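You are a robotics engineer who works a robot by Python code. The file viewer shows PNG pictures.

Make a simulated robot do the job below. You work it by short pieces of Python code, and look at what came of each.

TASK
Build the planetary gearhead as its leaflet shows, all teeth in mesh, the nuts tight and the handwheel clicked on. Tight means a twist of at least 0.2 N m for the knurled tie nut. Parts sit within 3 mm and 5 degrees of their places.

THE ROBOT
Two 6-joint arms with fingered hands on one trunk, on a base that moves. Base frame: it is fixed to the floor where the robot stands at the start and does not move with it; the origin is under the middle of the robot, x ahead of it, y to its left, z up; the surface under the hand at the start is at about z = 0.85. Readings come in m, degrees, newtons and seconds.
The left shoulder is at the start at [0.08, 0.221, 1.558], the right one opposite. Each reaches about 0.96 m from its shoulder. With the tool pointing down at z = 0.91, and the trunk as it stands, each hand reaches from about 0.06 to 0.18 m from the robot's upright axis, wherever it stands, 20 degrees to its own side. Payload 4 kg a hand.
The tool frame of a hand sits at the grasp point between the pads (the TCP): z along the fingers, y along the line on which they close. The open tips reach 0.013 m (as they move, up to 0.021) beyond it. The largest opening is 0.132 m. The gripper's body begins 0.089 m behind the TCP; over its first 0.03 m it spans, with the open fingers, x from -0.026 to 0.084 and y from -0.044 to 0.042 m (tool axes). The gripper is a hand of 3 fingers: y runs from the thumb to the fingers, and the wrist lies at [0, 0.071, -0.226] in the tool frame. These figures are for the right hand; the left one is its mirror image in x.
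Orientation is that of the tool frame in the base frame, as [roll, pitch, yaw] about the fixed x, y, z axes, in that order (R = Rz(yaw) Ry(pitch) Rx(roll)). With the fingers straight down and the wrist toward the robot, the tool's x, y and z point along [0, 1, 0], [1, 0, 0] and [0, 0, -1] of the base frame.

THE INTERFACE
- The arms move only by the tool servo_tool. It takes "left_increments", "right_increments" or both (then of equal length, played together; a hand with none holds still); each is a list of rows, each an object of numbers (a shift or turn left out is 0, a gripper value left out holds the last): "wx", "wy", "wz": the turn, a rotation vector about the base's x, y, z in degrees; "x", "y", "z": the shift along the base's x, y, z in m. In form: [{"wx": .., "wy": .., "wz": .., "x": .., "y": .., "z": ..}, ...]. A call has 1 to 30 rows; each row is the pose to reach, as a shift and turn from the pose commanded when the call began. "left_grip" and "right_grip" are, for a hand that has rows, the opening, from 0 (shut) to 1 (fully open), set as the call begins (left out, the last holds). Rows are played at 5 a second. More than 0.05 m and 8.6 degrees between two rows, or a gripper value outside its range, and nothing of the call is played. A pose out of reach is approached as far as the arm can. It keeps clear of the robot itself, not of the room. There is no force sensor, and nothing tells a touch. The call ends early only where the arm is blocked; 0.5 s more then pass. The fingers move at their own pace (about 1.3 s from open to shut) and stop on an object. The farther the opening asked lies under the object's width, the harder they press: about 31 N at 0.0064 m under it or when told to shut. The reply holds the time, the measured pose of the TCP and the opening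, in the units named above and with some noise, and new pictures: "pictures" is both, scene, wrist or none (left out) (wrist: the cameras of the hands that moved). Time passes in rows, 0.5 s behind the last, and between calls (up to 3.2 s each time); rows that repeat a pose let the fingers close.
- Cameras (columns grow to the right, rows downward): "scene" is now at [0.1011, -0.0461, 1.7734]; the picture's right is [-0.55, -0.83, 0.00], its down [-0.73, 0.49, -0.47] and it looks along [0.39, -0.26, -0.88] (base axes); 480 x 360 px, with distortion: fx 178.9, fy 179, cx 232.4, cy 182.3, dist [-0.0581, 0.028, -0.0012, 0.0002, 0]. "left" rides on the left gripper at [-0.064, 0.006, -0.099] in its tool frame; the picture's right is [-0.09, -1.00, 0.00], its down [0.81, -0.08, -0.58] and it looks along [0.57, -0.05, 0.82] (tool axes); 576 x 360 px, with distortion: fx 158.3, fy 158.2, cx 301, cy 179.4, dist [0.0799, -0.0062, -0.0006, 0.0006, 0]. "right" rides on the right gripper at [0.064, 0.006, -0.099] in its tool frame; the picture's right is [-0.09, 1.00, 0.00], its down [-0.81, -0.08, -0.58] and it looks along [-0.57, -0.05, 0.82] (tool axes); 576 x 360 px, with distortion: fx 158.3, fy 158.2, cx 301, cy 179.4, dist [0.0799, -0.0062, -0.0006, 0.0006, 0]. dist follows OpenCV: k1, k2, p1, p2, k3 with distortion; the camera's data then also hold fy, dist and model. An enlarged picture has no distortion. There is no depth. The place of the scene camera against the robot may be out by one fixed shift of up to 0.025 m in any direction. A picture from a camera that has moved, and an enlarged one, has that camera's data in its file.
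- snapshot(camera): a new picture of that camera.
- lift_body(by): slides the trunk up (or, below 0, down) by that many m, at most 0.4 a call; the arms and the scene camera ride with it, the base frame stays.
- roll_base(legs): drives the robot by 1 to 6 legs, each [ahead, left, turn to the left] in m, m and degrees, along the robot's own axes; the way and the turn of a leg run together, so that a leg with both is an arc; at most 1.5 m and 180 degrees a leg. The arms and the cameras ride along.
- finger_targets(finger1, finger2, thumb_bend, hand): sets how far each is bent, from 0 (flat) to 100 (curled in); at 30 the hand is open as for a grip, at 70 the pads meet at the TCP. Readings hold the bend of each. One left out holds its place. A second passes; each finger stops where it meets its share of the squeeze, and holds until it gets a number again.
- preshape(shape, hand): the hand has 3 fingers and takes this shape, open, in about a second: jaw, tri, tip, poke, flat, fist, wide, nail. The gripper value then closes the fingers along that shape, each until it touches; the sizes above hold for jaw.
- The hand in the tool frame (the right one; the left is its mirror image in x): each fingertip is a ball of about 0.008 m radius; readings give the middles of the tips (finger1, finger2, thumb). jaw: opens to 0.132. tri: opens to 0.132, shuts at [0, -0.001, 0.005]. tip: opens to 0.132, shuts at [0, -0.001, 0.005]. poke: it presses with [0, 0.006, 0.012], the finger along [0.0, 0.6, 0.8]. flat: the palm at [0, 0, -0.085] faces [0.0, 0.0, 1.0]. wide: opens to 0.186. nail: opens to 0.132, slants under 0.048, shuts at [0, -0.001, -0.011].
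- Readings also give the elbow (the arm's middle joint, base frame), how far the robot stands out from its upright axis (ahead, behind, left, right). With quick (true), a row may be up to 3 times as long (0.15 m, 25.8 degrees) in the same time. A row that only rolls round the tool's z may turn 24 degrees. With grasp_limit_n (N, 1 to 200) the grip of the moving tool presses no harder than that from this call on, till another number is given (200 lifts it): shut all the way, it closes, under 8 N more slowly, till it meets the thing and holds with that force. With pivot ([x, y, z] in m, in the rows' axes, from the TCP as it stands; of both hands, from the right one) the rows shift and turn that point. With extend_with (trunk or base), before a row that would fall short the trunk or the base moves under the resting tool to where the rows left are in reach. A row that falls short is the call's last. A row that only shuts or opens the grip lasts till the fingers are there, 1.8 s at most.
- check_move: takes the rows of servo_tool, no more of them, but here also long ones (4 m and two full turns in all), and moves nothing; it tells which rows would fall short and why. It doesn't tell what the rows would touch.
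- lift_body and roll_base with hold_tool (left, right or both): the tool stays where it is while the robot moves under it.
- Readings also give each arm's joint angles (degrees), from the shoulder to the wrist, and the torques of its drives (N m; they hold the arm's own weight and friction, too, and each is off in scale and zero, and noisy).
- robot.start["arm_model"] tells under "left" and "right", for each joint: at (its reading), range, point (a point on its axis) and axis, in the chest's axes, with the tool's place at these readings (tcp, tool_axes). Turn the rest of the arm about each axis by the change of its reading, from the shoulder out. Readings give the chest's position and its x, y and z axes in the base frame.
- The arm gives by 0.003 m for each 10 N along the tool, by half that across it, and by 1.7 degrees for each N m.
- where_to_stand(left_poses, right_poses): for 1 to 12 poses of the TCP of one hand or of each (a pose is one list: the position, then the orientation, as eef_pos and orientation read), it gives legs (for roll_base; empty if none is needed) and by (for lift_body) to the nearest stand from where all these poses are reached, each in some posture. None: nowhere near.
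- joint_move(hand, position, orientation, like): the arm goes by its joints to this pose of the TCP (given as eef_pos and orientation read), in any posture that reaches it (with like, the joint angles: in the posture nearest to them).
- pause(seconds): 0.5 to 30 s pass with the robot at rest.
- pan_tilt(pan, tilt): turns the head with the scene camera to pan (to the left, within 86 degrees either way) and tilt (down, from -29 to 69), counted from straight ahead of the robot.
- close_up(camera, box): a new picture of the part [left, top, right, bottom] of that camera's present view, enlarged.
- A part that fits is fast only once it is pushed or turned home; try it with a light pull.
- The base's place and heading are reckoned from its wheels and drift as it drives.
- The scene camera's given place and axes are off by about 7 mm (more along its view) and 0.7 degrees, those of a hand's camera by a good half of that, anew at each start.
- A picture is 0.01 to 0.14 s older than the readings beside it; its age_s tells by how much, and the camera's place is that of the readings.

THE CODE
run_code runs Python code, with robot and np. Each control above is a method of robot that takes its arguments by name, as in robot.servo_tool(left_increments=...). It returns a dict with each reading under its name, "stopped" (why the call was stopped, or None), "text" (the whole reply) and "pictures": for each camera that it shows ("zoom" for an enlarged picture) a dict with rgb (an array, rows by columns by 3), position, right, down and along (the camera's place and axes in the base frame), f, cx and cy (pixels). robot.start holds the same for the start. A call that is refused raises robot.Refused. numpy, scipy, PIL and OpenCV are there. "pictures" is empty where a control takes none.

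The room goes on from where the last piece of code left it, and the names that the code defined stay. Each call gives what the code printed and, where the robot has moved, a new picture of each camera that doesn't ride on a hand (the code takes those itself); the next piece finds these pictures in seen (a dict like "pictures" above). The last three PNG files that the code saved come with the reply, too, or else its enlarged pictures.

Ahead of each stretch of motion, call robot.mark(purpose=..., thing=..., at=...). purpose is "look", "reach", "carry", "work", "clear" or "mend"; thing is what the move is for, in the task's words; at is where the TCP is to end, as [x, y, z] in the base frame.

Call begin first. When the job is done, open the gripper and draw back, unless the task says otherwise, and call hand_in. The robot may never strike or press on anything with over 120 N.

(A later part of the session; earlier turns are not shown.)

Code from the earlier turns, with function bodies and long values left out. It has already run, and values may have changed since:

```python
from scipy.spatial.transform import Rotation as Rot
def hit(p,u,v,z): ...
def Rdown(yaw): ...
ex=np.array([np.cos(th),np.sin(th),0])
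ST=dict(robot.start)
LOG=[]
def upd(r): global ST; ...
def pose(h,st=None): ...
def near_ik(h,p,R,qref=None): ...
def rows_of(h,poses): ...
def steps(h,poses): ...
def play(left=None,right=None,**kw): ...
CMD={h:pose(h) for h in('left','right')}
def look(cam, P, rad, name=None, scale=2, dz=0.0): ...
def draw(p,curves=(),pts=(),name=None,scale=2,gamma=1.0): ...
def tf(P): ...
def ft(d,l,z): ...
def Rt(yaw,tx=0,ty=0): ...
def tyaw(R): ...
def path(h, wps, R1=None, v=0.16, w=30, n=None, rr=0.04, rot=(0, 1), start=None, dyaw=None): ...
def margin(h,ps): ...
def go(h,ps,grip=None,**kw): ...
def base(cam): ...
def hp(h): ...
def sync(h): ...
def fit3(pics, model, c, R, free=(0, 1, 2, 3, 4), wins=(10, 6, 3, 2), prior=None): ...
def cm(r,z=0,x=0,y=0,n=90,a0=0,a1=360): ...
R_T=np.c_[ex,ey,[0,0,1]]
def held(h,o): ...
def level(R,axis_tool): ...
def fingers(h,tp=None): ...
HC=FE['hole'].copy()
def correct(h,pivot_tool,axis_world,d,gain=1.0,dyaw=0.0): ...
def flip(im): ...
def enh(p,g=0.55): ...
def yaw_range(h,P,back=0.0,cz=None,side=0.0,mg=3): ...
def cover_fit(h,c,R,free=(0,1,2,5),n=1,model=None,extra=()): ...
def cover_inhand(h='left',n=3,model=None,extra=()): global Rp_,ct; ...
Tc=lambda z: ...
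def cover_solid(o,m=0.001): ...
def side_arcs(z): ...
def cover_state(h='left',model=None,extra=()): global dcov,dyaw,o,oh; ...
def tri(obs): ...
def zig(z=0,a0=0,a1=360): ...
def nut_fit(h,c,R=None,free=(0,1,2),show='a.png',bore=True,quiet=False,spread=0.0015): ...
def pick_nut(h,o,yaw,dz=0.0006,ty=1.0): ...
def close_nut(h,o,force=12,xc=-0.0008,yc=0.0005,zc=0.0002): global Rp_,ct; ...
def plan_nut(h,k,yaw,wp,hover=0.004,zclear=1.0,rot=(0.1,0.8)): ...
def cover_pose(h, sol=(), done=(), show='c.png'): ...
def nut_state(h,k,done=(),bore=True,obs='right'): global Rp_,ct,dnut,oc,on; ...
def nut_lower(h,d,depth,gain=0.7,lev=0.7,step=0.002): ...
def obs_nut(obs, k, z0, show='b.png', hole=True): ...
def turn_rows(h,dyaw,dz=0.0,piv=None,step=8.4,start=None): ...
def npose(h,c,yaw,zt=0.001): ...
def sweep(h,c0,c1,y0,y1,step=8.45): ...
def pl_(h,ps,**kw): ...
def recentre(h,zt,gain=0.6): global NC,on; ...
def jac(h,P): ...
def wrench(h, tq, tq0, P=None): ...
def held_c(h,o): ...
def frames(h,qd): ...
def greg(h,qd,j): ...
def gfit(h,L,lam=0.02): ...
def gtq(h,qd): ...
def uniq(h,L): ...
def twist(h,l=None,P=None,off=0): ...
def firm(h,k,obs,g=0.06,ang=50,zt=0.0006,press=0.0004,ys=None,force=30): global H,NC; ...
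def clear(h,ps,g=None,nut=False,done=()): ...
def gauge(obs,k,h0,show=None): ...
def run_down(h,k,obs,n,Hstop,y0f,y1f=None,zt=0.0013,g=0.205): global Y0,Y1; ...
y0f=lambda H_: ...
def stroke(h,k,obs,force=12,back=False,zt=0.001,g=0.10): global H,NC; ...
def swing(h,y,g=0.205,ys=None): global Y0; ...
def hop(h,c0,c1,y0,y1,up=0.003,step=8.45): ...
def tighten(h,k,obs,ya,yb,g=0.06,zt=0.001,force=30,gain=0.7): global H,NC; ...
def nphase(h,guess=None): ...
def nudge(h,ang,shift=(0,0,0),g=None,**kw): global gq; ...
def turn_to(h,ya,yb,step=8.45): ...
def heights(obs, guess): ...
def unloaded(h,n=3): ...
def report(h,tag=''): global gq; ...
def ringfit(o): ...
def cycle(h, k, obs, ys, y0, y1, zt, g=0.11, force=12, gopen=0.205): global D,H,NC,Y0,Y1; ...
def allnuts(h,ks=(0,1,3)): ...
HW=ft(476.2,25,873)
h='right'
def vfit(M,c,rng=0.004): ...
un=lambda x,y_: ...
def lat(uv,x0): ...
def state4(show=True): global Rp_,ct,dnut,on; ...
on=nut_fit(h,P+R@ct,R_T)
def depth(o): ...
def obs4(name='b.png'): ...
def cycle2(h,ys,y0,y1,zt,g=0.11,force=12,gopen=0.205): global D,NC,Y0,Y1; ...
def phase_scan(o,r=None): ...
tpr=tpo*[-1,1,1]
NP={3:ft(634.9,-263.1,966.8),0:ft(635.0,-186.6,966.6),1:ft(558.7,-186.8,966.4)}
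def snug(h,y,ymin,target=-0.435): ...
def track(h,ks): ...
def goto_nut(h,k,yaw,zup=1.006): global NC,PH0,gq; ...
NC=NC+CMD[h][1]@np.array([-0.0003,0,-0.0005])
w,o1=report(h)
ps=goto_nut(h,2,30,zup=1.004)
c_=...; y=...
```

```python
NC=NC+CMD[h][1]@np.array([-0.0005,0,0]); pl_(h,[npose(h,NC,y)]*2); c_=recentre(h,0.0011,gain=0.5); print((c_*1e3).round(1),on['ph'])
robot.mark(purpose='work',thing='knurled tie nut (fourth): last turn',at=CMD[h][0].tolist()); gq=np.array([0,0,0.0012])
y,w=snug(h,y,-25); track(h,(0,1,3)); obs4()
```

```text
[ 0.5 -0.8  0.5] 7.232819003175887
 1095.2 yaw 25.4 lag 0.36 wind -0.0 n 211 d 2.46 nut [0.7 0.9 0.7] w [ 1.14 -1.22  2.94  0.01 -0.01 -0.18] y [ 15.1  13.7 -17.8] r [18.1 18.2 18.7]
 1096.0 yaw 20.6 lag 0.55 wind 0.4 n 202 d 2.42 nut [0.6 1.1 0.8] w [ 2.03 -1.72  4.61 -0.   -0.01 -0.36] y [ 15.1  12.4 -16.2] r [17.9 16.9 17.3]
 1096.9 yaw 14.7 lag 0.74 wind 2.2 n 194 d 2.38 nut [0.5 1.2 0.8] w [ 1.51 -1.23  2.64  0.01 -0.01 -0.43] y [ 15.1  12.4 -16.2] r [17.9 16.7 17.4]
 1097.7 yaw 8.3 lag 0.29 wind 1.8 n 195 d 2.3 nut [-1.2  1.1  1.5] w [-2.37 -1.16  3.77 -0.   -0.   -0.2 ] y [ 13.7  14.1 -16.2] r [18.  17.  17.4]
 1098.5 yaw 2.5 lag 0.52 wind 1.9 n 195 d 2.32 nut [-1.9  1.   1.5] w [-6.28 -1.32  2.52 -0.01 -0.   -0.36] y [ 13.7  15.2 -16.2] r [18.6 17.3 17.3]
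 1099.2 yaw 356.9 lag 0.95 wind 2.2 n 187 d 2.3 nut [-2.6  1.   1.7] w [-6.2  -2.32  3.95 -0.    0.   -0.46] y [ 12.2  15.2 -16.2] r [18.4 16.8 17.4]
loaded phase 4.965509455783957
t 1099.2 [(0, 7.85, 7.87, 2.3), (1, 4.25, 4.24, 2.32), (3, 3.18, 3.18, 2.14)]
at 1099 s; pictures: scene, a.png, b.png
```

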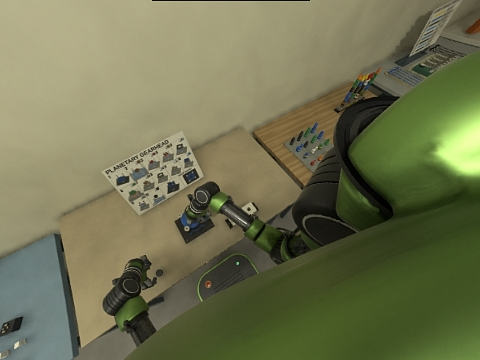

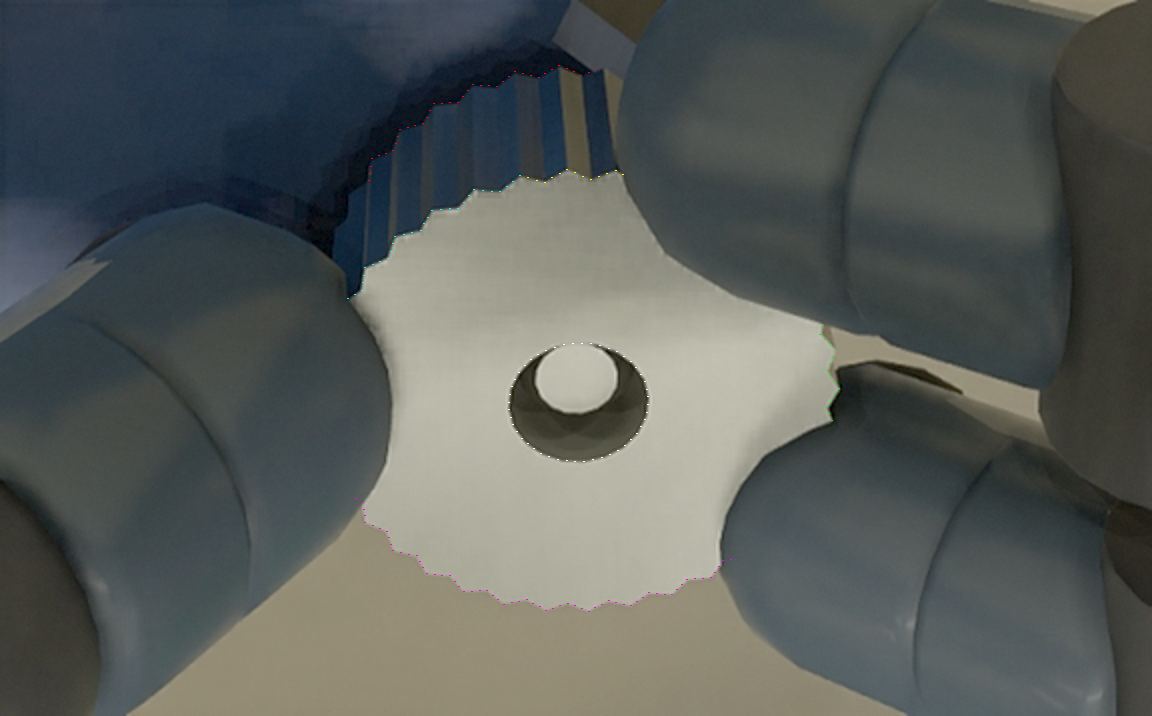

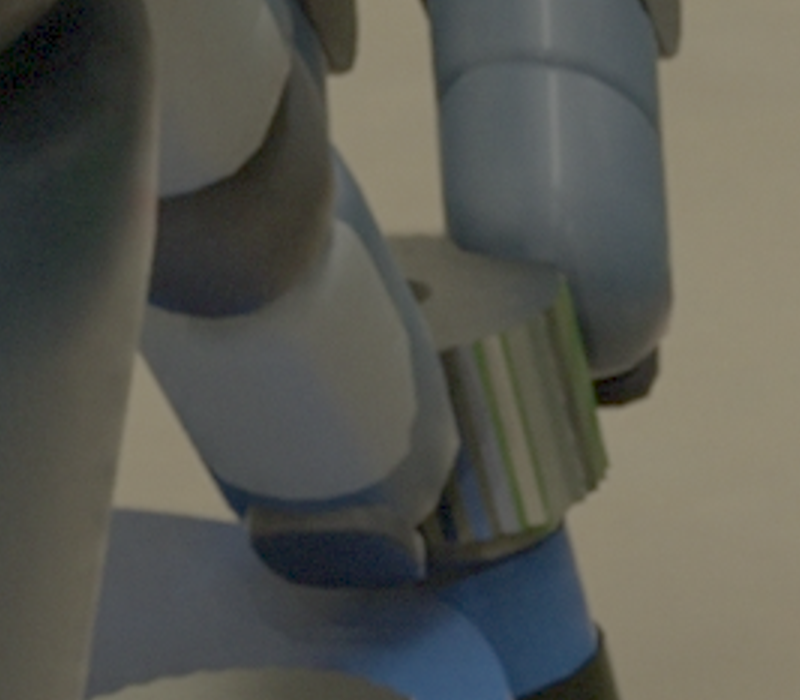

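```python
q=look('left',HW,0.025); qq=enh(q,0.5); draw(qq,scale=3,name='a.png')
print(tf(q['position']),tf(CMD['left'][0]))
for P_ in (ft(560,-520,1020),ft(560,-560,1010)): print(yaw_range('right',P_))
```

```text
[ 482.09   92.15 1066.32] [476.2  25.  968. ]
[(-99, 87), (159, 84)]
[(-105, 90), (150, 87)]
at 1099 s; pictures: a.png
```

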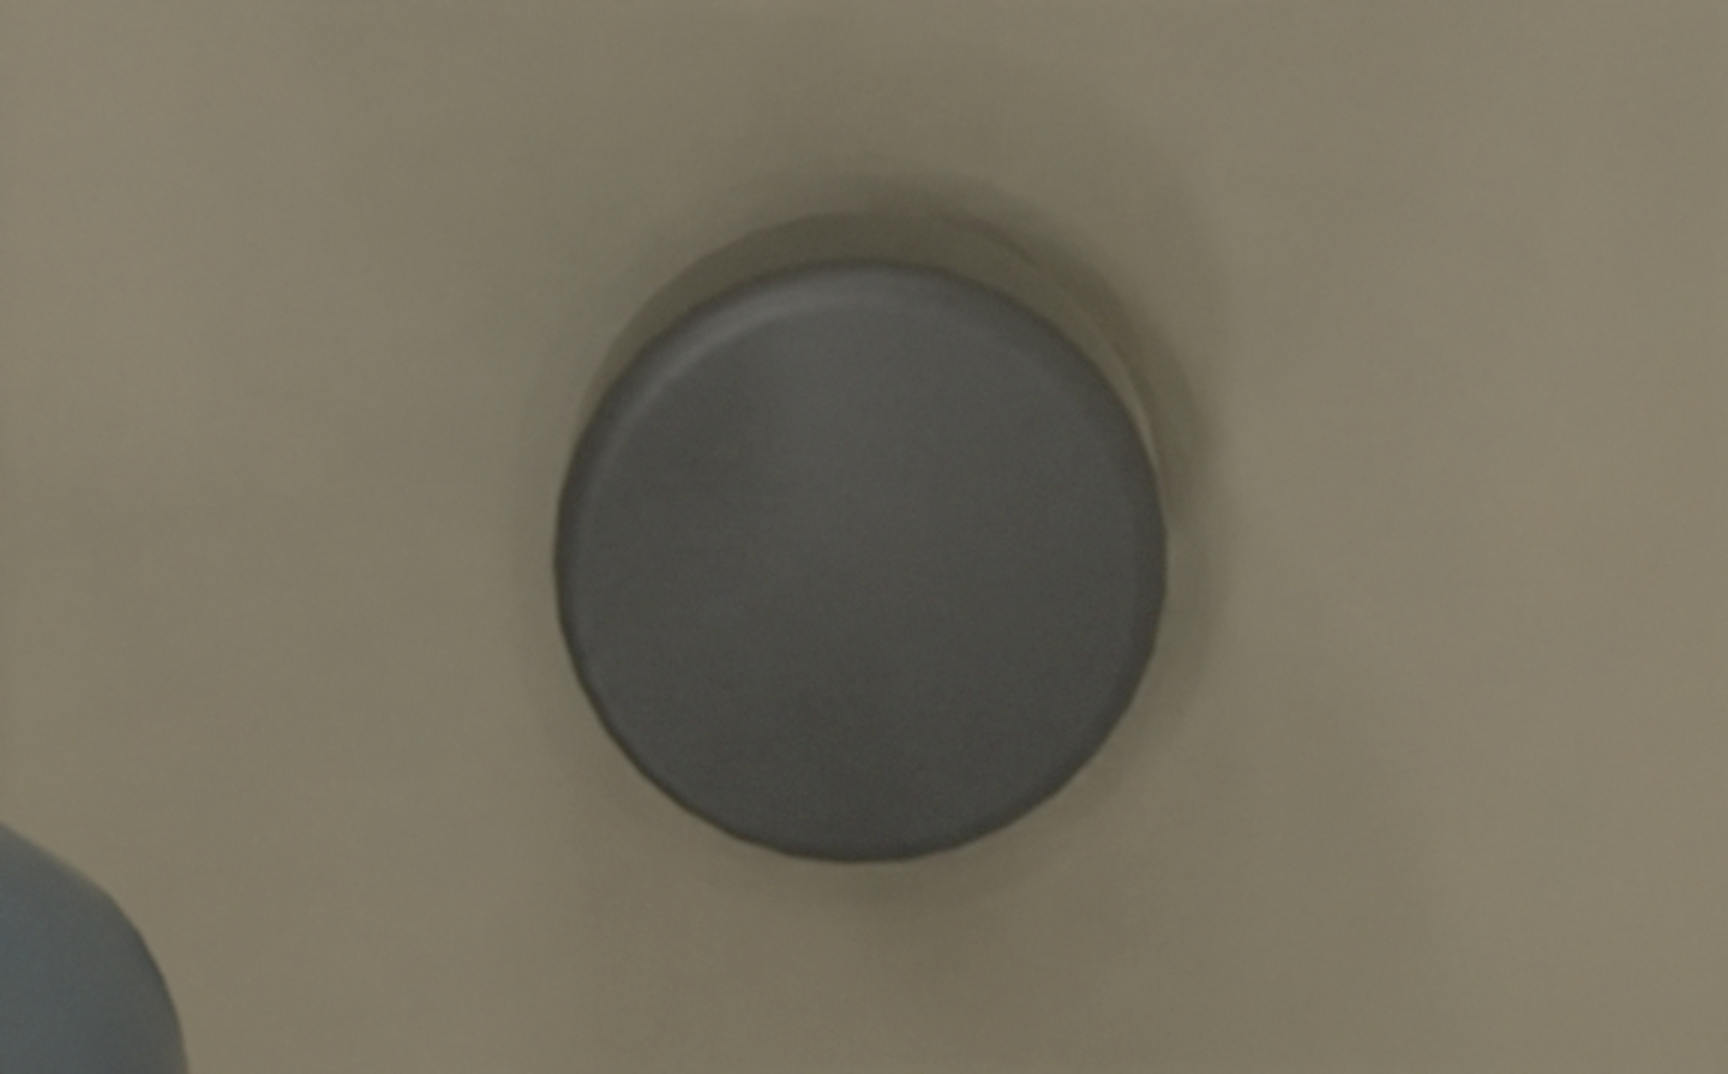

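```python
for zt_ in (0.872,0.874,0.876):
    L_=hit(qq,556/3,565/3,zt_-0.002); R2_=hit(qq,1166/3,560/3,zt_-0.002); F_=hit(qq,860/3,861/3,zt_-0.001); N_=hit(qq,862/3,260/3,zt_-0.002)
    print(zt_,'D across %.1f along %.1f'%(np.linalg.norm(L_-R2_)*1e3,np.linalg.norm(F_-N_)*1e3),tf((L_+R2_)/2).round(1),tf((F_+N_)/2).round(1),[round(1e3*np.linalg.norm((hit(qq,858/3,213/3,zt_-dz)-(F_+N_)/2)[:2]),1) for dz in (0.008,0.010,0.012,0.014)])
```

```text
0.872 D across 31.8 along 31.5 [476.1  24.4 870. ] [476.   24.  870.5] [np.float64(16.5), np.float64(15.9), np.float64(15.4), np.float64(14.9)]
0.874 D across 31.5 along 31.2 [476.2  25.1 872. ] [476.1  24.7 872.5] [np.float64(16.3), np.float64(15.8), np.float64(15.2), np.float64(14.7)]
0.876 D across 31.2 along 30.8 [476.2  25.8 874. ] [476.2  25.4 874.5] [np.float64(16.1), np.float64(15.6), np.float64(15.1), np.float64(14.5)]
at 1099 s; pictures: none, as the robot has not moved
```

```python
Pr,Rr=CMD['right']; TRr=ft(575,-530,1018); Rr2=Rot.from_rotvec(np.radians(2.5)*ex).as_matrix()@Rt(-86)
pr=[CMD['right']]*2+path('right',[np.r_[Pr[:2],1.003],TRr],Rr2,n=22,rr=0.025,rot=(0.14,1.0)); pr=pr+[pr[-1]]
clear('right',pr[4:],tpr,done=(0,1,2,3)); print([round(float(near_ik('right',p,R_)[1])) for p,R_ in pr])
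sync('left'); HWc=ft(476.2,25.7,877); RL=Rt(218,-1.0,1.0); TL=HWc-RL@np.array([0,0,0.002])
pl=[CMD['left']]*6+path('left',[TL+[0,0,0.03],TL],RL,n=18,rot=(0,0.7)); pl=pl+[pl[-1]]; print(margin('left',pl),steps('left',pl),len(pl),len(pr))
if margin('right',pr)[0]>1 and margin('left',pl)[0]>1:
    robot.mark(purpose='reach',thing='handwheel',at=TL.tolist())
    play(left=pl,right=pr,right_grip=0.23,left_grip=0.4); h='left'
    q=look('left',HWc,0.022); qq=enh(q,0.5); draw(qq,scale=2,name='a.png')
    q2=look('right',HC+[0,0,0.07],0.06); flip(draw(enh(q2,0.6),scale=3)).save('b.png')
```

```text
21 shaft 25.4 hub 18.1 rods [np.float64(68.5), np.float64(27.9), np.float64(6.0), np.float64(53.7)] body 15.7 wheel 252.9 leaf 255.4 (22.3, 3.2) (np.float64(0.0179166902811199), np.float64(5.782937448195081))
[36, 36, 35, 35, 34, 32, 29, 31, 32, 31, 30, 29, 29, 28, 28, 28, 27, 27, 28, 28, 25, 24, 23, 22, 22]
(22.4, 6.3) (np.float64(0.006675507442440665), np.float64(4.246572904085754)) 25 25
left t 1103.0 pos [ 0.4573 -0.1294  0.9527] ori [179.9, -0.1, -131.6] err mm [-1.4  1.4 73.7] deg [-0.25 -1.26 29.41] open 0.0522
right t 1103.0 pos [ 0.4158 -0.5292  1.0085] ori [179.5, 0.4, -51.8] err mm [ 44.7 159.1  -9.5] deg [-2.27  0.25 53.21] open 0.0297
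at 1103 s; pictures: scene, a.png, b.png
```

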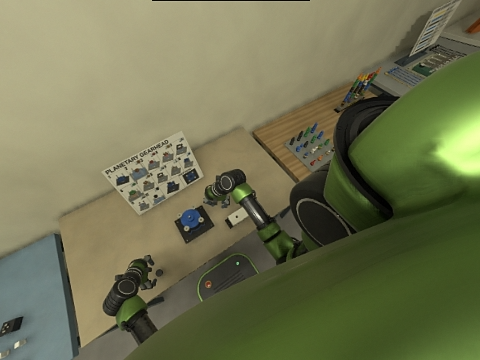

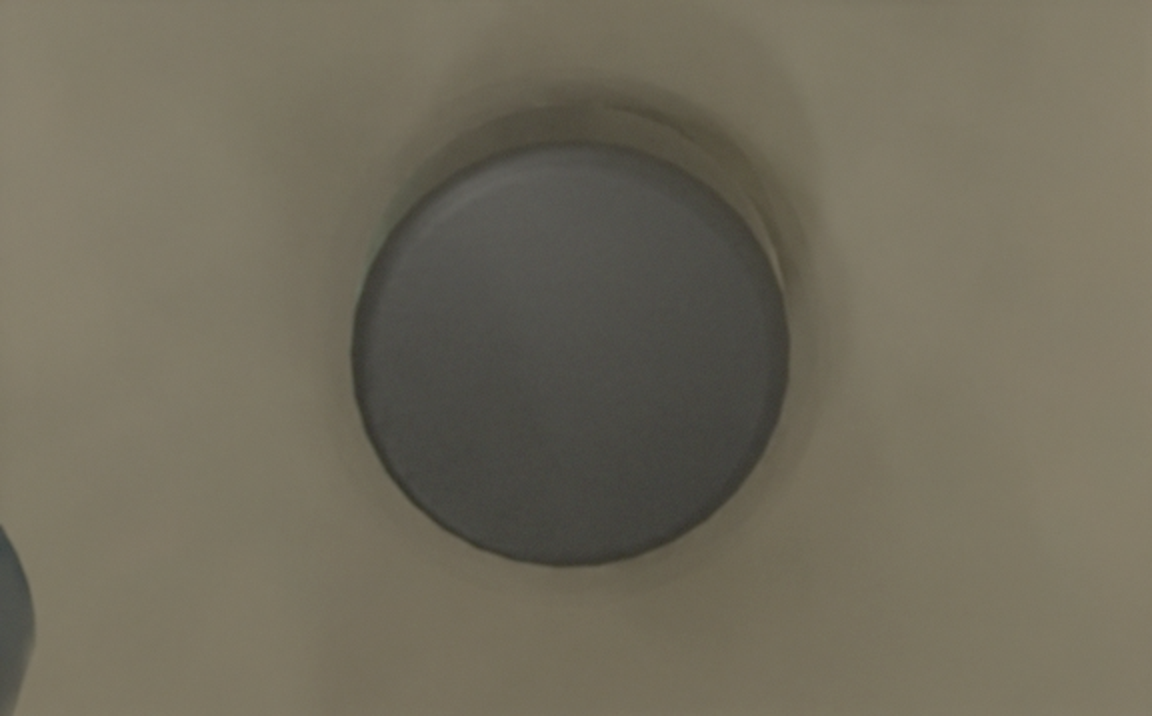

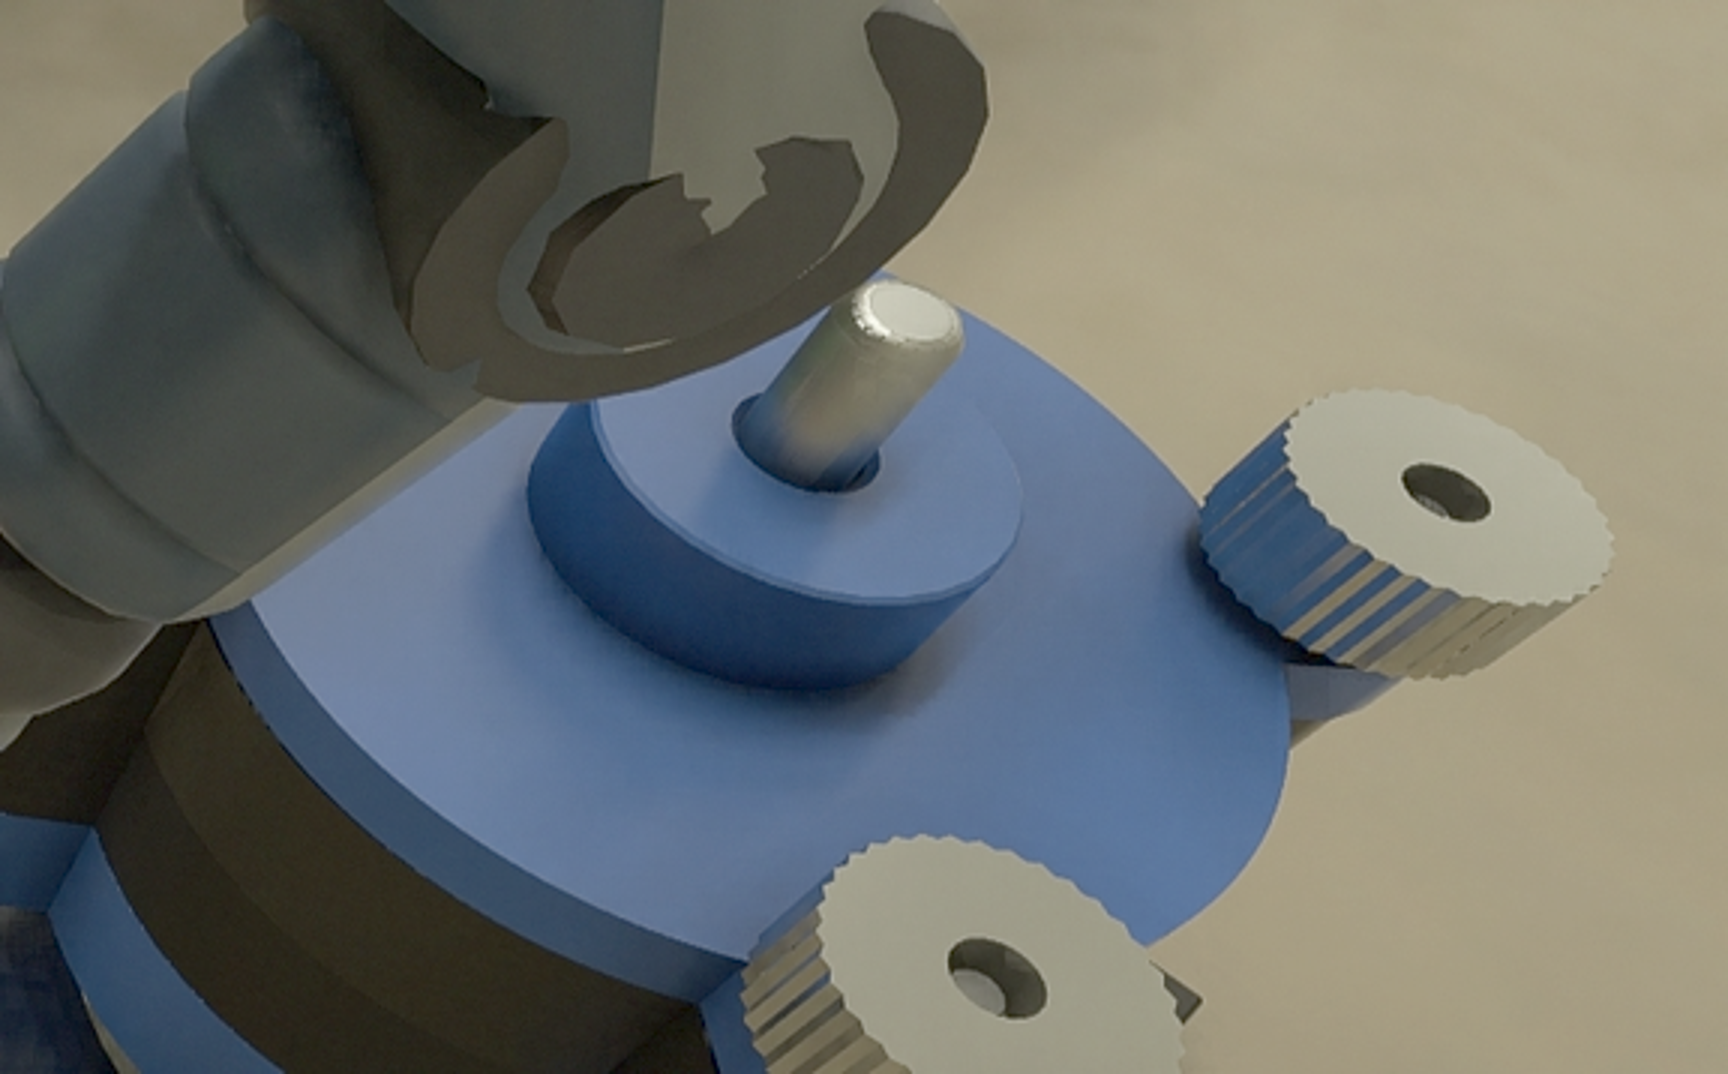

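```python
print(ST['text'][:3000])
sync('left'); sync('right')
import inspect
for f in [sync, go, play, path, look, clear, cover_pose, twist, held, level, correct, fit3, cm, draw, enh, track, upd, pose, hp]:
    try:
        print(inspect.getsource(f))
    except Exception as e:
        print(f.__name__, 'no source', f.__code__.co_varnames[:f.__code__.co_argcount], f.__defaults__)
```

```text
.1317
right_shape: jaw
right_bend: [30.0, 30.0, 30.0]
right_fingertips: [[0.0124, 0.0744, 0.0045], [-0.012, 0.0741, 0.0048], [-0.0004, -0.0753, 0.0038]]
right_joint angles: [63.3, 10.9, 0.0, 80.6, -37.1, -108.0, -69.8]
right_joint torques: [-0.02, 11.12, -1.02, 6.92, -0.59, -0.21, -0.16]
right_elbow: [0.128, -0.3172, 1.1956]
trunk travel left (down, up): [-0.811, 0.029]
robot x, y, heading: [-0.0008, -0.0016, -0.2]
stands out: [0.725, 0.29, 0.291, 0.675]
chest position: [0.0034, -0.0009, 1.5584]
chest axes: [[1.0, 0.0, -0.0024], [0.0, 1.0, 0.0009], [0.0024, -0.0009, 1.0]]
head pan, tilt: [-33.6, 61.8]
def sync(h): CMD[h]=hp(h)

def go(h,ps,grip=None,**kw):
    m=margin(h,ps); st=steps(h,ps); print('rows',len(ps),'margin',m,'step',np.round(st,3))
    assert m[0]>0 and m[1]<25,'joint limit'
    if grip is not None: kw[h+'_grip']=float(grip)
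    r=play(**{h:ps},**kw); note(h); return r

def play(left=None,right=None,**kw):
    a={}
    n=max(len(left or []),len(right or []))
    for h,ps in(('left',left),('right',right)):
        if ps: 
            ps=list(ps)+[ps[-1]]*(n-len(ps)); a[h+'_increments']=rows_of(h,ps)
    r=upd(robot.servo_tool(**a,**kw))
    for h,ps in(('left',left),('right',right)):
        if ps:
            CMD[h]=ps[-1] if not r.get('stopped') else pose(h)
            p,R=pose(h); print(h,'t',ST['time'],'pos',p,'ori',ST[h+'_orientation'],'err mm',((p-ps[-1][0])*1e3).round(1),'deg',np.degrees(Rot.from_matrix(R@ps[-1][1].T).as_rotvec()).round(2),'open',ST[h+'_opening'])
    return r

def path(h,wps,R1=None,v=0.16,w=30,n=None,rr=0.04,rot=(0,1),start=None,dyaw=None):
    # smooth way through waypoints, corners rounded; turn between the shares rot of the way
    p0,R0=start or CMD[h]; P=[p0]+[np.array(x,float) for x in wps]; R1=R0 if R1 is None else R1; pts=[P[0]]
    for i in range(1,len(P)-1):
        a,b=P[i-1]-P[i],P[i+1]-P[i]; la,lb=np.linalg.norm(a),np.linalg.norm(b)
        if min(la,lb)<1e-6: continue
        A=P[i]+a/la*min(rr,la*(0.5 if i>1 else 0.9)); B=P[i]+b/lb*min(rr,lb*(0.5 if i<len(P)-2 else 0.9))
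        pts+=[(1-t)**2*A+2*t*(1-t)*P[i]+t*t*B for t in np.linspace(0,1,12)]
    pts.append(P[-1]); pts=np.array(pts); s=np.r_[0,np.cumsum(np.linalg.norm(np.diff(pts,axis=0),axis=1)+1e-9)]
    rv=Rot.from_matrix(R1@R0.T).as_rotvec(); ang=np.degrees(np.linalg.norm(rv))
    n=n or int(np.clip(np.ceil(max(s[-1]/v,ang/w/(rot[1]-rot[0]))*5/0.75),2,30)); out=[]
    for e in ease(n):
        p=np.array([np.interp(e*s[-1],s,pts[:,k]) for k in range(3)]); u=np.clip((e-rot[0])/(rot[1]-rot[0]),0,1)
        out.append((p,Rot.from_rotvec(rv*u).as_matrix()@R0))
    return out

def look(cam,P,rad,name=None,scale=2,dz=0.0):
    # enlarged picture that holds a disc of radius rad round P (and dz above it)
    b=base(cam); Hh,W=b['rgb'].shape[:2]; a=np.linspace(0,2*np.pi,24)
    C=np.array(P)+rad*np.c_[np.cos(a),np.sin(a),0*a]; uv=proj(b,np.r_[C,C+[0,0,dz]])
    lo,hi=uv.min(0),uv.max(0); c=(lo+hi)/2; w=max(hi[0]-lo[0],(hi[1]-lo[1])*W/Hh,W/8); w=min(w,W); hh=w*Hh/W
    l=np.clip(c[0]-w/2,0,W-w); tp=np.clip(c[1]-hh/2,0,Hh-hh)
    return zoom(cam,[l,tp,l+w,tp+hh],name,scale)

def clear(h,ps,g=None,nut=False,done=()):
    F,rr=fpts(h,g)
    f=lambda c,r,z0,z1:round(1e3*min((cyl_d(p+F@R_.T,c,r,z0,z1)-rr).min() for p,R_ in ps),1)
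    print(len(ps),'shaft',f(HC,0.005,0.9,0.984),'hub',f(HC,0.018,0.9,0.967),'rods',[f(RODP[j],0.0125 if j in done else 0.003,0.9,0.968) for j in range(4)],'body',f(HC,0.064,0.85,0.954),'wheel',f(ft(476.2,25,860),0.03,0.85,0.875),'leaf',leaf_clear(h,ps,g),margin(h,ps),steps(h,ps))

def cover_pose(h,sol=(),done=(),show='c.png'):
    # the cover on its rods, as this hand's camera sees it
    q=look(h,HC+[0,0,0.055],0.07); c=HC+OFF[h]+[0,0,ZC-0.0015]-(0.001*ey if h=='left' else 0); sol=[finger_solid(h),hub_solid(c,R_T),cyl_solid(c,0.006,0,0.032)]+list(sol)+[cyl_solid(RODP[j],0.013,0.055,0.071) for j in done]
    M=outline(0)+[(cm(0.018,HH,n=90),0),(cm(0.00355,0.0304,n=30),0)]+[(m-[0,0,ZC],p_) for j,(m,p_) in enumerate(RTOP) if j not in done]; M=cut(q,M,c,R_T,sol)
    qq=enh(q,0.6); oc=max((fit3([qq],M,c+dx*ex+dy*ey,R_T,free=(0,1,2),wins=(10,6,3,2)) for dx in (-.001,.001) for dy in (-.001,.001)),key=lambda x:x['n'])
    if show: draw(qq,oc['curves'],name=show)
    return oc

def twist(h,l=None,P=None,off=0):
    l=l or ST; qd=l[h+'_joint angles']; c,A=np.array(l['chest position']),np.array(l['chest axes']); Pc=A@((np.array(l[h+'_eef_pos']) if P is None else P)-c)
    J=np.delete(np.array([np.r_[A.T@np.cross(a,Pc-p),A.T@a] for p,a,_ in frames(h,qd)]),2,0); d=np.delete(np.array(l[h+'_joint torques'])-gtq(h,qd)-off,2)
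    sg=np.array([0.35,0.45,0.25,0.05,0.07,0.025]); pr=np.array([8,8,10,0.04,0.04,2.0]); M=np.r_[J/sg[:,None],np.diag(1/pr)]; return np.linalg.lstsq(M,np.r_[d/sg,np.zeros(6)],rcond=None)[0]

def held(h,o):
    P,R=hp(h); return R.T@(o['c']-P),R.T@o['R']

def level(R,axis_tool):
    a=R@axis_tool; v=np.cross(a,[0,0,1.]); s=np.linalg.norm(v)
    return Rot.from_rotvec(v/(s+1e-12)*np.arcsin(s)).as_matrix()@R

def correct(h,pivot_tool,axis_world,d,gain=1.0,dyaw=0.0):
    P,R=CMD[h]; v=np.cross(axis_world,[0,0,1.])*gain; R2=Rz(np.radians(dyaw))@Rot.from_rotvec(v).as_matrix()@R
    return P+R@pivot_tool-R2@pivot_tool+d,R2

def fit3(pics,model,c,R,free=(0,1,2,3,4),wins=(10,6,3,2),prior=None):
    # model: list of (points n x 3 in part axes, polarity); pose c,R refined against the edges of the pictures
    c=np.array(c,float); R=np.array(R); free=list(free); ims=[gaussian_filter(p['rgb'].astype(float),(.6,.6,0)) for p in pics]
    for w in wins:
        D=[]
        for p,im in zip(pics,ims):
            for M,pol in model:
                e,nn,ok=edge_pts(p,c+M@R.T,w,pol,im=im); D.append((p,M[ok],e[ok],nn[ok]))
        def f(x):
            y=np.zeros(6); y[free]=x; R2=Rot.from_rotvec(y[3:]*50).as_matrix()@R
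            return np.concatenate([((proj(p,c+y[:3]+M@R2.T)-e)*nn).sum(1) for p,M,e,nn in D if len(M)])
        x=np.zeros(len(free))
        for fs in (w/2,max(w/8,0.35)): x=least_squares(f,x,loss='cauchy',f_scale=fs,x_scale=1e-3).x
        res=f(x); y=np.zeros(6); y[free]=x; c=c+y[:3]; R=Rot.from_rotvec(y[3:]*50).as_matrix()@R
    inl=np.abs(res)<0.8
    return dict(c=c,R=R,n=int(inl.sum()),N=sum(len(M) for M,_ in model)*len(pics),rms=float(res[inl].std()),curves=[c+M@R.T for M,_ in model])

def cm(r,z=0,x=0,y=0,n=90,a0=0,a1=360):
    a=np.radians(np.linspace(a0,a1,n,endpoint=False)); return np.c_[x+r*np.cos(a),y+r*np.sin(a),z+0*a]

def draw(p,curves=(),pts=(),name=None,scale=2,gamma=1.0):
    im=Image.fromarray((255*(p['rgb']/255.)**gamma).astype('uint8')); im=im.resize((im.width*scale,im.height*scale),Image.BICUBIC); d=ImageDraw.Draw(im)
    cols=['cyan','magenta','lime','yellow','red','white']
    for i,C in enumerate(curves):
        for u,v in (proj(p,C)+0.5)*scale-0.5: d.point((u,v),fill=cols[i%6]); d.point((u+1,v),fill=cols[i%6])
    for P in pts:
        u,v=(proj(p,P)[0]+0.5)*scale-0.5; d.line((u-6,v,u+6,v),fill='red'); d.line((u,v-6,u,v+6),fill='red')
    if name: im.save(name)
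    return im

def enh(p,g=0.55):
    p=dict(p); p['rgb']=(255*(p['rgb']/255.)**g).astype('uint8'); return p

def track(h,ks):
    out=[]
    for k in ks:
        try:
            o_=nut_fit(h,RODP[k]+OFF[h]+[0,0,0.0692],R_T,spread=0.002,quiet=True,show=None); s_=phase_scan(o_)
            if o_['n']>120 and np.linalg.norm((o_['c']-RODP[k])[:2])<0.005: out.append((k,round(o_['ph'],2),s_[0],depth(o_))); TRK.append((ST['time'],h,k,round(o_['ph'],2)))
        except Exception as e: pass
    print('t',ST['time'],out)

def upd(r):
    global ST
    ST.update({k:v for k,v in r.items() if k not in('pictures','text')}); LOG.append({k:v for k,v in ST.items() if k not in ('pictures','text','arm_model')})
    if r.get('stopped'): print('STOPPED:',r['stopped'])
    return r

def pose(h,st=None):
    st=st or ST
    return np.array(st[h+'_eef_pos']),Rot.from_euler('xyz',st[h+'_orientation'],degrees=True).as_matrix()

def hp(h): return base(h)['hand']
at 1103 s; pictures: none, as the robot has not moved
```

```python
for h_ in ('left','right'):
    print(h_,CMD[h_][0],tf(CMD[h_][0]),tyaw(CMD[h_][1]),ST[h_+'_joint angles'],ST[h_+'_elbow'],ST[h_+'_opening'],twist(h_).round(2))
print({k:v for k,v in ST.items() if 'chest' in k or 'robot' in k or 'stands' in k})
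print(TL,tf(TL),RL)
b=base('scene'); draw(b,name='s.png',scale=2)
draw(enh(base('left')),name='l.png',scale=2); draw(base('right'),name='r.png',scale=2)
```

```text
left [ 0.45757265 -0.12920363  0.95283762] [474.71  26.81 952.84] -112.6145396540442 [15.8, -34.4, 0.0, 119.1, 29.2, -55.2, 130.9] [0.0686, -0.0663, 1.2495] 0.0522 [-0.2  -0.21 -0.69  0.   -0.01  0.06]
right [ 0.41568968 -0.52903914  1.00826232] [ 565.28 -364.88 1008.26] -32.72322804797102 [-1.5, -17.0, 0.0, 117.8, 32.6, -78.3, 124.3] [0.0352, -0.47, 1.2051] 0.0297 [-0.05 -0.47 -2.06 -0.01 -0.   -0.07]
{'robot x, y, heading': [0.099, -0.2582, -19.0], 'stands out': [0.464, 0.29, 0.325, 0.294], 'chest position': [0.1009, -0.2584, 1.5783], 'chest axes': [[0.9462, -0.3234, -0.0005], [0.3234, 0.9462, 0.0], [0.0005, -0.0002, 1.0]]}
[ 0.45866741 -0.13075737  0.87899939] [476.25  25.69 879.  ] [[-0.94537457 -0.32523058 -0.02218101]
 [-0.32551857  0.94547373  0.01082049]
 [ 0.01745241  0.01744975 -0.99969541]]
at 1103 s; pictures: s.png, l.png, r.png
```

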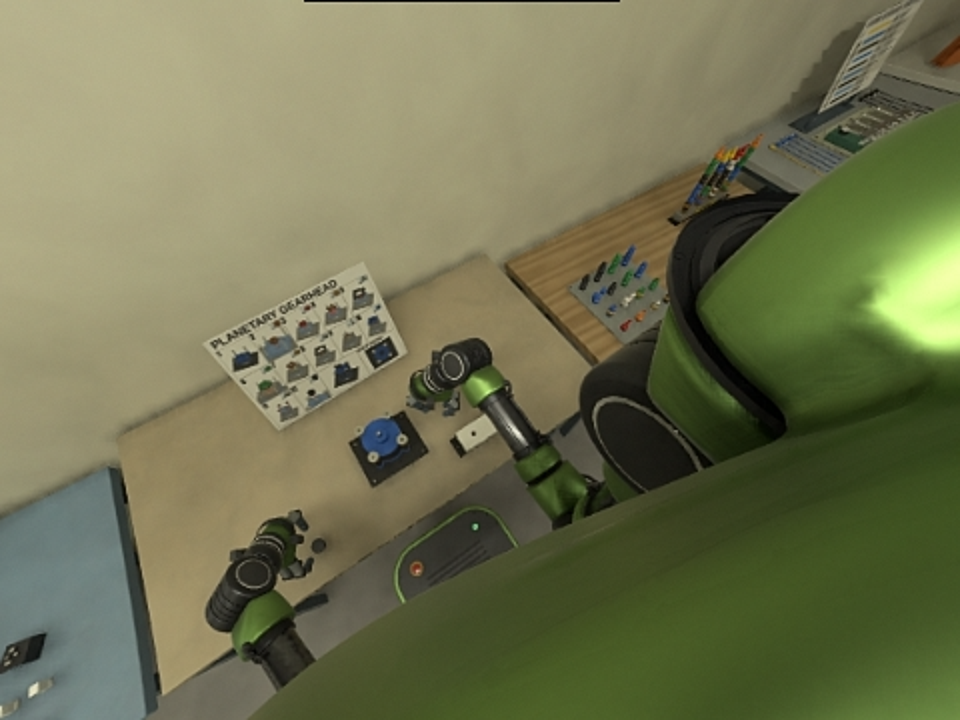

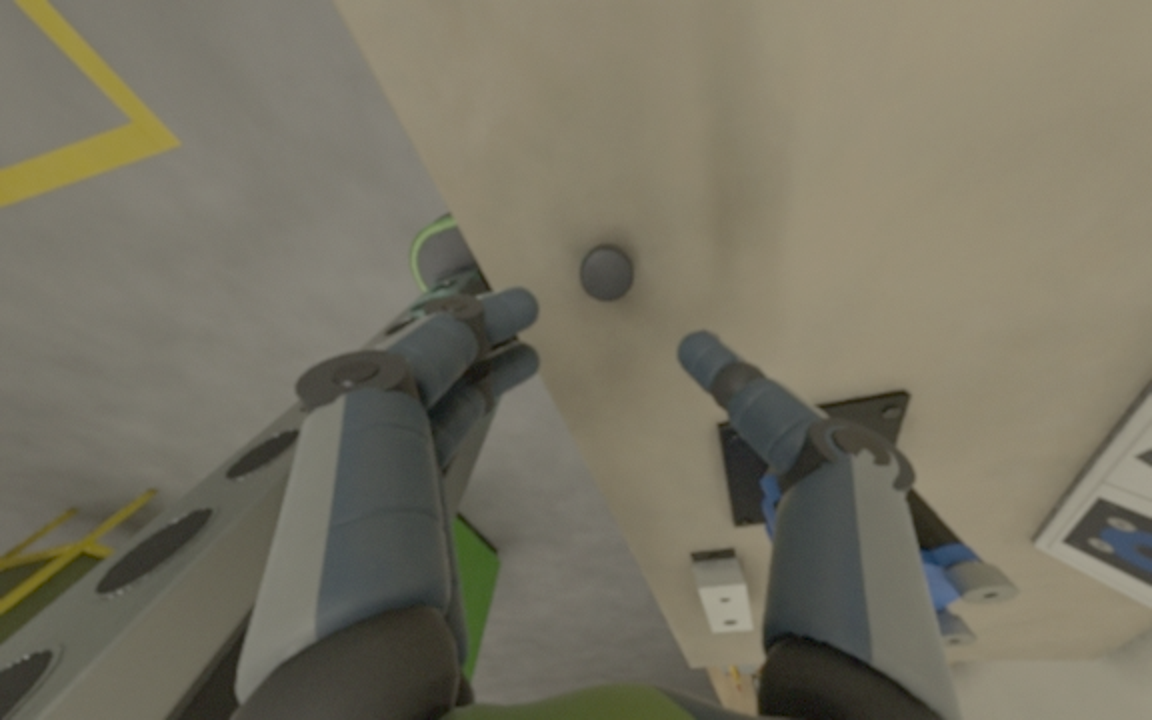

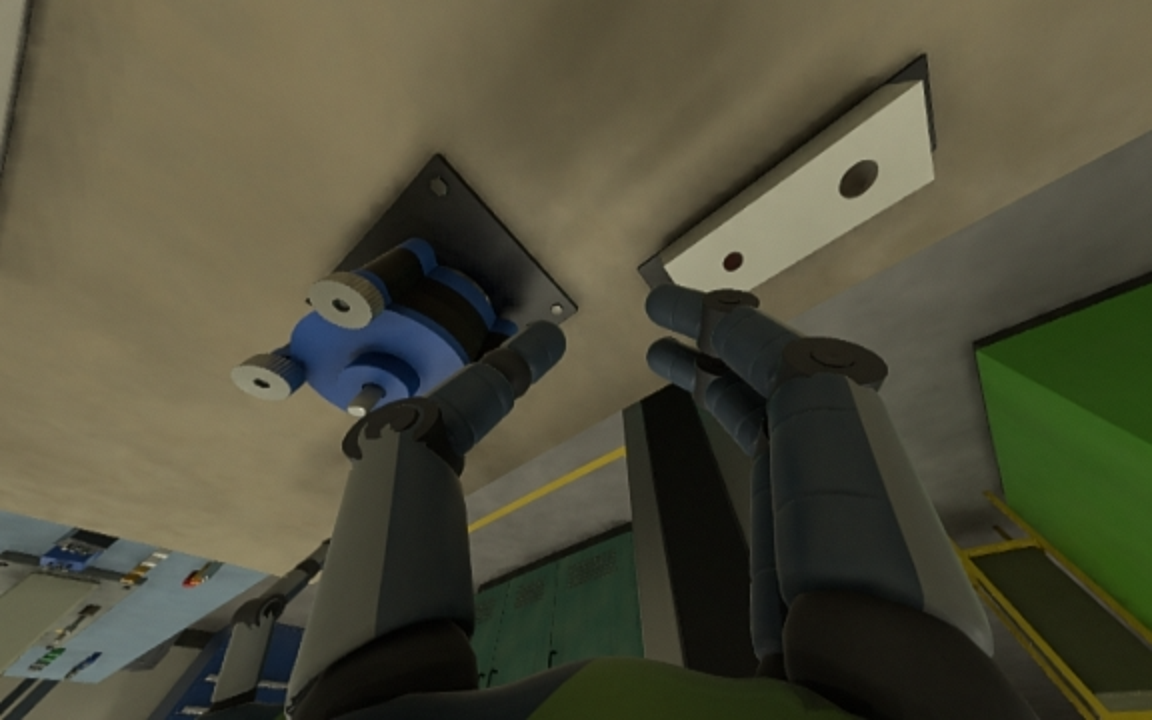

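```python
print({k:v for k,v in LOG[-1].items() if k in ('time','stopped')}, [k for k in LOG[-1].keys()])
psr=path('right',[ft(575,-530,1018)],Rt(-86),n=10)
try:
    r=robot.check_move(right_increments=rows_of('right',psr)); print(r['text'][:1200])
except Exception as e: print(e)
psl=path('left',[TL],RL,n=8)
r=robot.check_move(left_increments=rows_of('left',psl)); print(r['text'][:1200])
q=look('left',HWc-[0,0,0.012],0.03,name=None); draw(enh(q,0.5),[HWc+cm(0.0155,-0.003)],name='l.png')
q2=look('scene',HWc-[0,0,0.012],0.04); draw(enh(q2,0.6),name='s.png')
```

```text
{'stopped': None, 'time': 1103.0} ['stopped', 'time', 'left_eef_pos', 'left_orientation', 'left_opening', 'left_shape', 'left_bend', 'left_fingertips', 'left_joint angles', 'left_joint torques', 'left_elbow', 'right_eef_pos', 'right_orientation', 'right_opening', 'right_shape', 'right_bend', 'right_fingertips', 'right_joint angles', 'right_joint torques', 'right_elbow', 'trunk travel left (down, up)', 'robot x, y, heading', 'stands out', 'chest position', 'chest axes', 'head pan, tilt', "left joints allow a turn about the tool's z of", "right joints allow a turn about the tool's z of", 'left hand out of reach, approached as far as the arm can']
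every row is in reach
right fingertips at the last pose, as now bent (base frame): [[0.346, -0.695, 1.013], [0.352, -0.672, 1.013], [0.394, -0.695, 1.015]]
left hand would fall short: row 2, 3, 4, 5, 6, 7, 8 (row 2: the arm would meet the robot's body; short by 0.012 m and 5.0 degrees; no clear posture reaches the last pose from here; it does with the base 0.071 m ahead and 0.071 to the left; it does with the tool turned by [-14.0, -5.0, 0.0] degrees about the base axes; with extend_with the robot looks for a place from which the rows are in reach)
left fingertips at the last pose, as now bent (base frame): [[0.459, -0.096, 0.873], [0.436, -0.104, 0.874], [0.47, -0.165, 0.873]]
at 1103 s; pictures: scene, l.png, s.png
```

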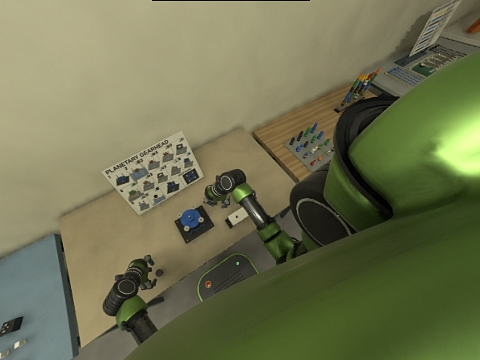

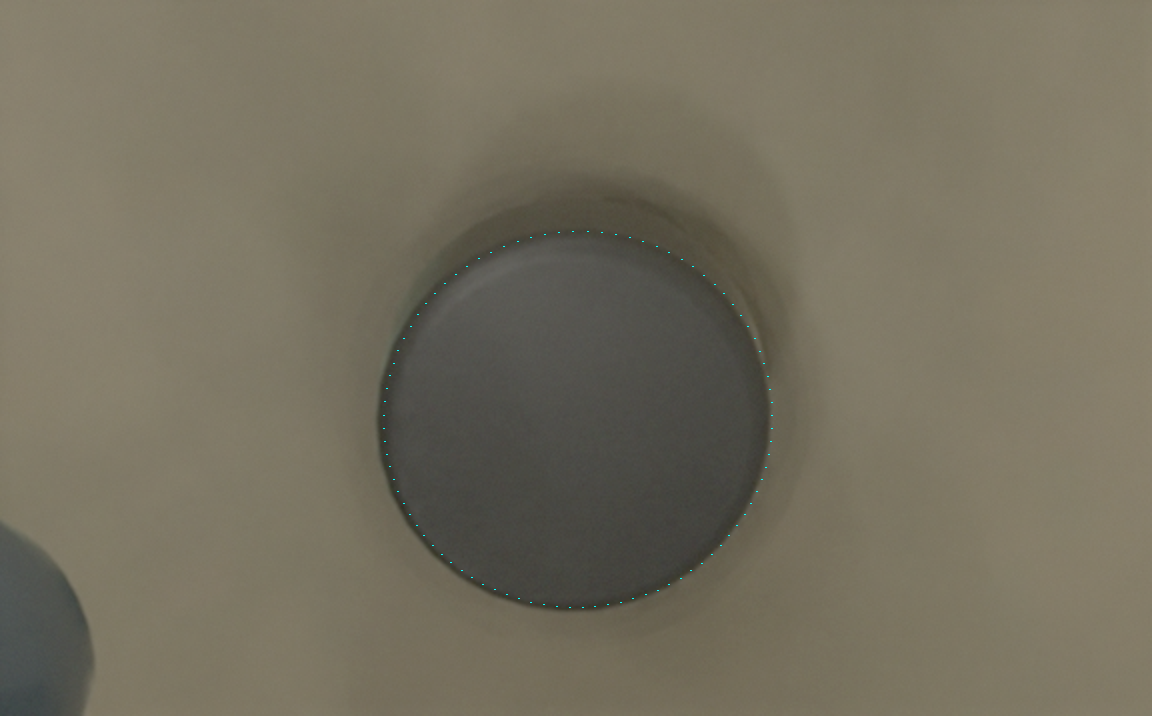

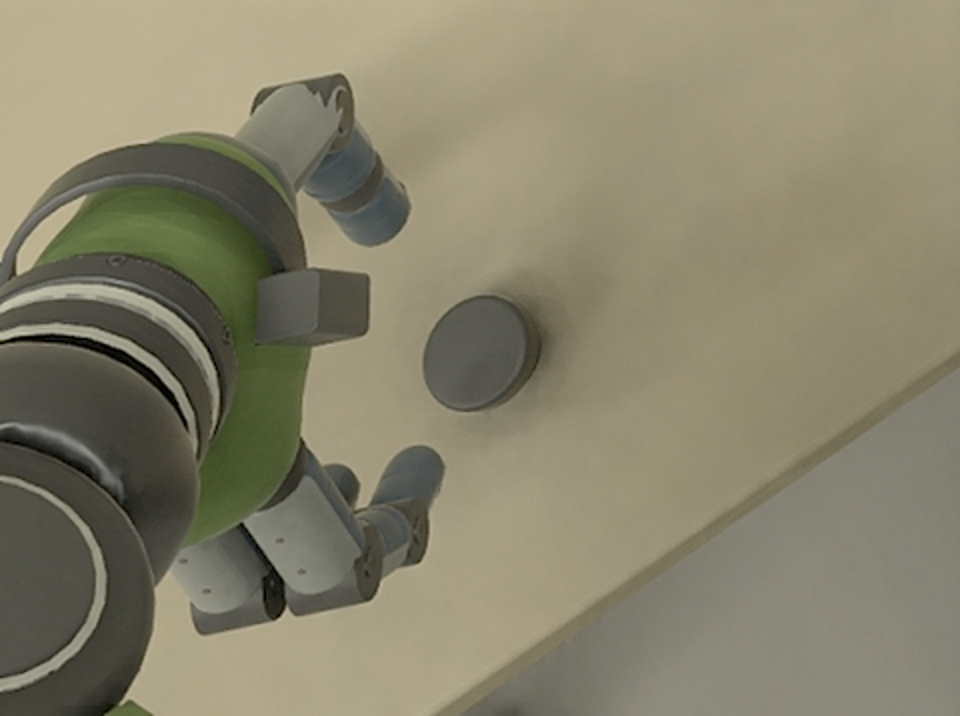

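```python
print(yaw_range('left',TL), yaw_range('left',HC+[0,0,0.1]))
def chk(h,ps):
    r=robot.check_move(**{h+'_increments':rows_of(h,ps)}); return r['text'].split('\n')[0][:230]
for y in (235,245,250,255,260,270,280):
    ps=path('left',[TL],Rt(y,-1,1),n=6); print(y,margin('left',ps),chk('left',ps))
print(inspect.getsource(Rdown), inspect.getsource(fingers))
print(ST['left_shape'],ST['left_fingertips'],ST['right_shape'])
```

```text
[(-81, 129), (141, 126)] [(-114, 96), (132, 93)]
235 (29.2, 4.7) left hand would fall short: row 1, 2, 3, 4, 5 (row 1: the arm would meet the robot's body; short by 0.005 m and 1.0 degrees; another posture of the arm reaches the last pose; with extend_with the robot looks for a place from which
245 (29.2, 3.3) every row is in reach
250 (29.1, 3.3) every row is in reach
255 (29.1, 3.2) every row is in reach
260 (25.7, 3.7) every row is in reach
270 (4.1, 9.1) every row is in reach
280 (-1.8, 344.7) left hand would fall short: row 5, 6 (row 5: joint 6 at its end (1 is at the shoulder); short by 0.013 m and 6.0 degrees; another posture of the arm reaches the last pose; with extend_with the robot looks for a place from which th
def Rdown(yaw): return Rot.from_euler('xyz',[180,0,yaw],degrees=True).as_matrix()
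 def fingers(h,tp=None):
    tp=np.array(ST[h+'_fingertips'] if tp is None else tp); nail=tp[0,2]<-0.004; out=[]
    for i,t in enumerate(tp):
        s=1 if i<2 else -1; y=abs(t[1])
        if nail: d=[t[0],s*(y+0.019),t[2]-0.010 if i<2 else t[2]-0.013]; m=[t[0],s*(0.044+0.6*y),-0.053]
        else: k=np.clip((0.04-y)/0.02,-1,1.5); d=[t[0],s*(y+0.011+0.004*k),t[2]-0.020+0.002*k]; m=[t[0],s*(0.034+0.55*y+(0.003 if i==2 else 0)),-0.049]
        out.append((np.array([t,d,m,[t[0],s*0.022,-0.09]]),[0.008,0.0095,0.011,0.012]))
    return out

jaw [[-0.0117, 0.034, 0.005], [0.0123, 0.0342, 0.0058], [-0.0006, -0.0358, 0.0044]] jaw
at 1103 s; pictures: scene
```

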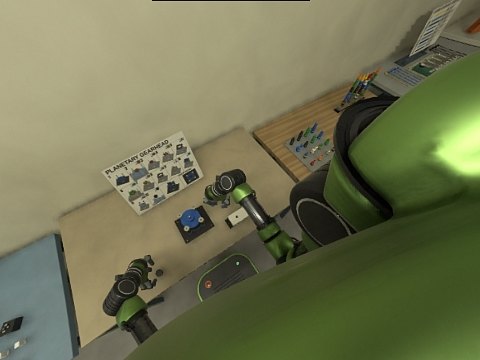

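```python
q=look('left',HWc-[0,0,0.012],0.03); qq=enh(q,0.6)
for r_ in (0.0153,0.0155,0.0157,0.016):
    o=fit3([qq],[(cm(r_,-0.004,n=120),0)],HWc,R_T,free=(0,1,2),wins=(12,6,3,2)); print(r_,tf(o['c']),o['n'],o['rms'])
print(q['position'],tf(q['position']))
qs=look('scene',HWc-[0,0,0.012],0.04); 
draw(enh(qs,0.6),[HWc+cm(0.0145,0),HWc+cm(0.0156,-0.003),HWc+cm(0.0156,-0.011)],name='s.png')
# carry test
PH=HC+[0,0,0.118]
for y in (215,205,195,180):
    ps=path('left',[TL],Rt(250,-1,1),n=3)
    ps+=path('left',[TL+[0,0,0.12],PH+[0,0,0.02],PH],Rt(y,-1,1),n=20,start=ps[-1],rot=(0.25,0.9)); ps+=[(PH-[0,0,0.03],ps[-1][1])]
    print(y,margin('left',ps),chk('left',ps))
for P_,y in ((ft(580,-450,1000),-86),(ft(585,-430,990),-86),(ft(575,-470,985),-82)):
    ps=path('right',[P_],Rt(y),n=10); print(tf(P_),y,margin('right',ps),chk('right',ps))
    R_=Rt(y); cp=P_+R_@np.array([0.064,0.006,-0.099]); d=R_.T@(HC+[0,0,0.087]-cp)
    al=np.array([-0.57,-0.05,0.82]); rt=np.array([-0.09,1,0]); dn=np.array([-0.81,-0.08,-0.58])
    print('  uv2',2*(301+158*d@rt/(d@al)),2*(179+158*d@dn/(d@al)),'elev',np.degrees(np.arcsin(d[2]/np.linalg.norm(d))),np.linalg.norm(d))
```

```text
0.0153 [476.26  27.52 882.7 ] 118 0.3012805577673813
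0.0155 [476.05  26.7  880.46] 118 0.3012765824732375
0.0157 [475.84  25.87 878.22] 118 0.30005066699515437
0.016 [475.53  24.64 874.86] 118 0.3012618989664216
[ 0.4949502  -0.07494308  1.05008197] [ 492.38   90.28 1050.08]
215 (17.8, 6.5) every row is in reach
205 (20.6, 6.5) every row is in reach
195 (20.7, 6.5) every row is in reach
180 (20.9, 6.5) every row is in reach
[ 580. -450. 1000.] -86 (3.0, 6.7) every row is in reach
  uv2 585.141941968204 563.6573781495251 elev 21.62072318765835 0.3121257889348663
[ 585. -430.  990.] -86 (-2.2, 7.6) every row is in reach
  uv2 589.8315155723751 566.5850117344896 elev 21.25894086488823 0.289605378142736
[ 575. -470.  985.] -82 (14.6, 5.0) every row is in reach
  uv2 558.3663771988116 594.1587141866072 elev 17.874028574087134 0.3258321897116057
at 1103 s; pictures: scene, s.png
```

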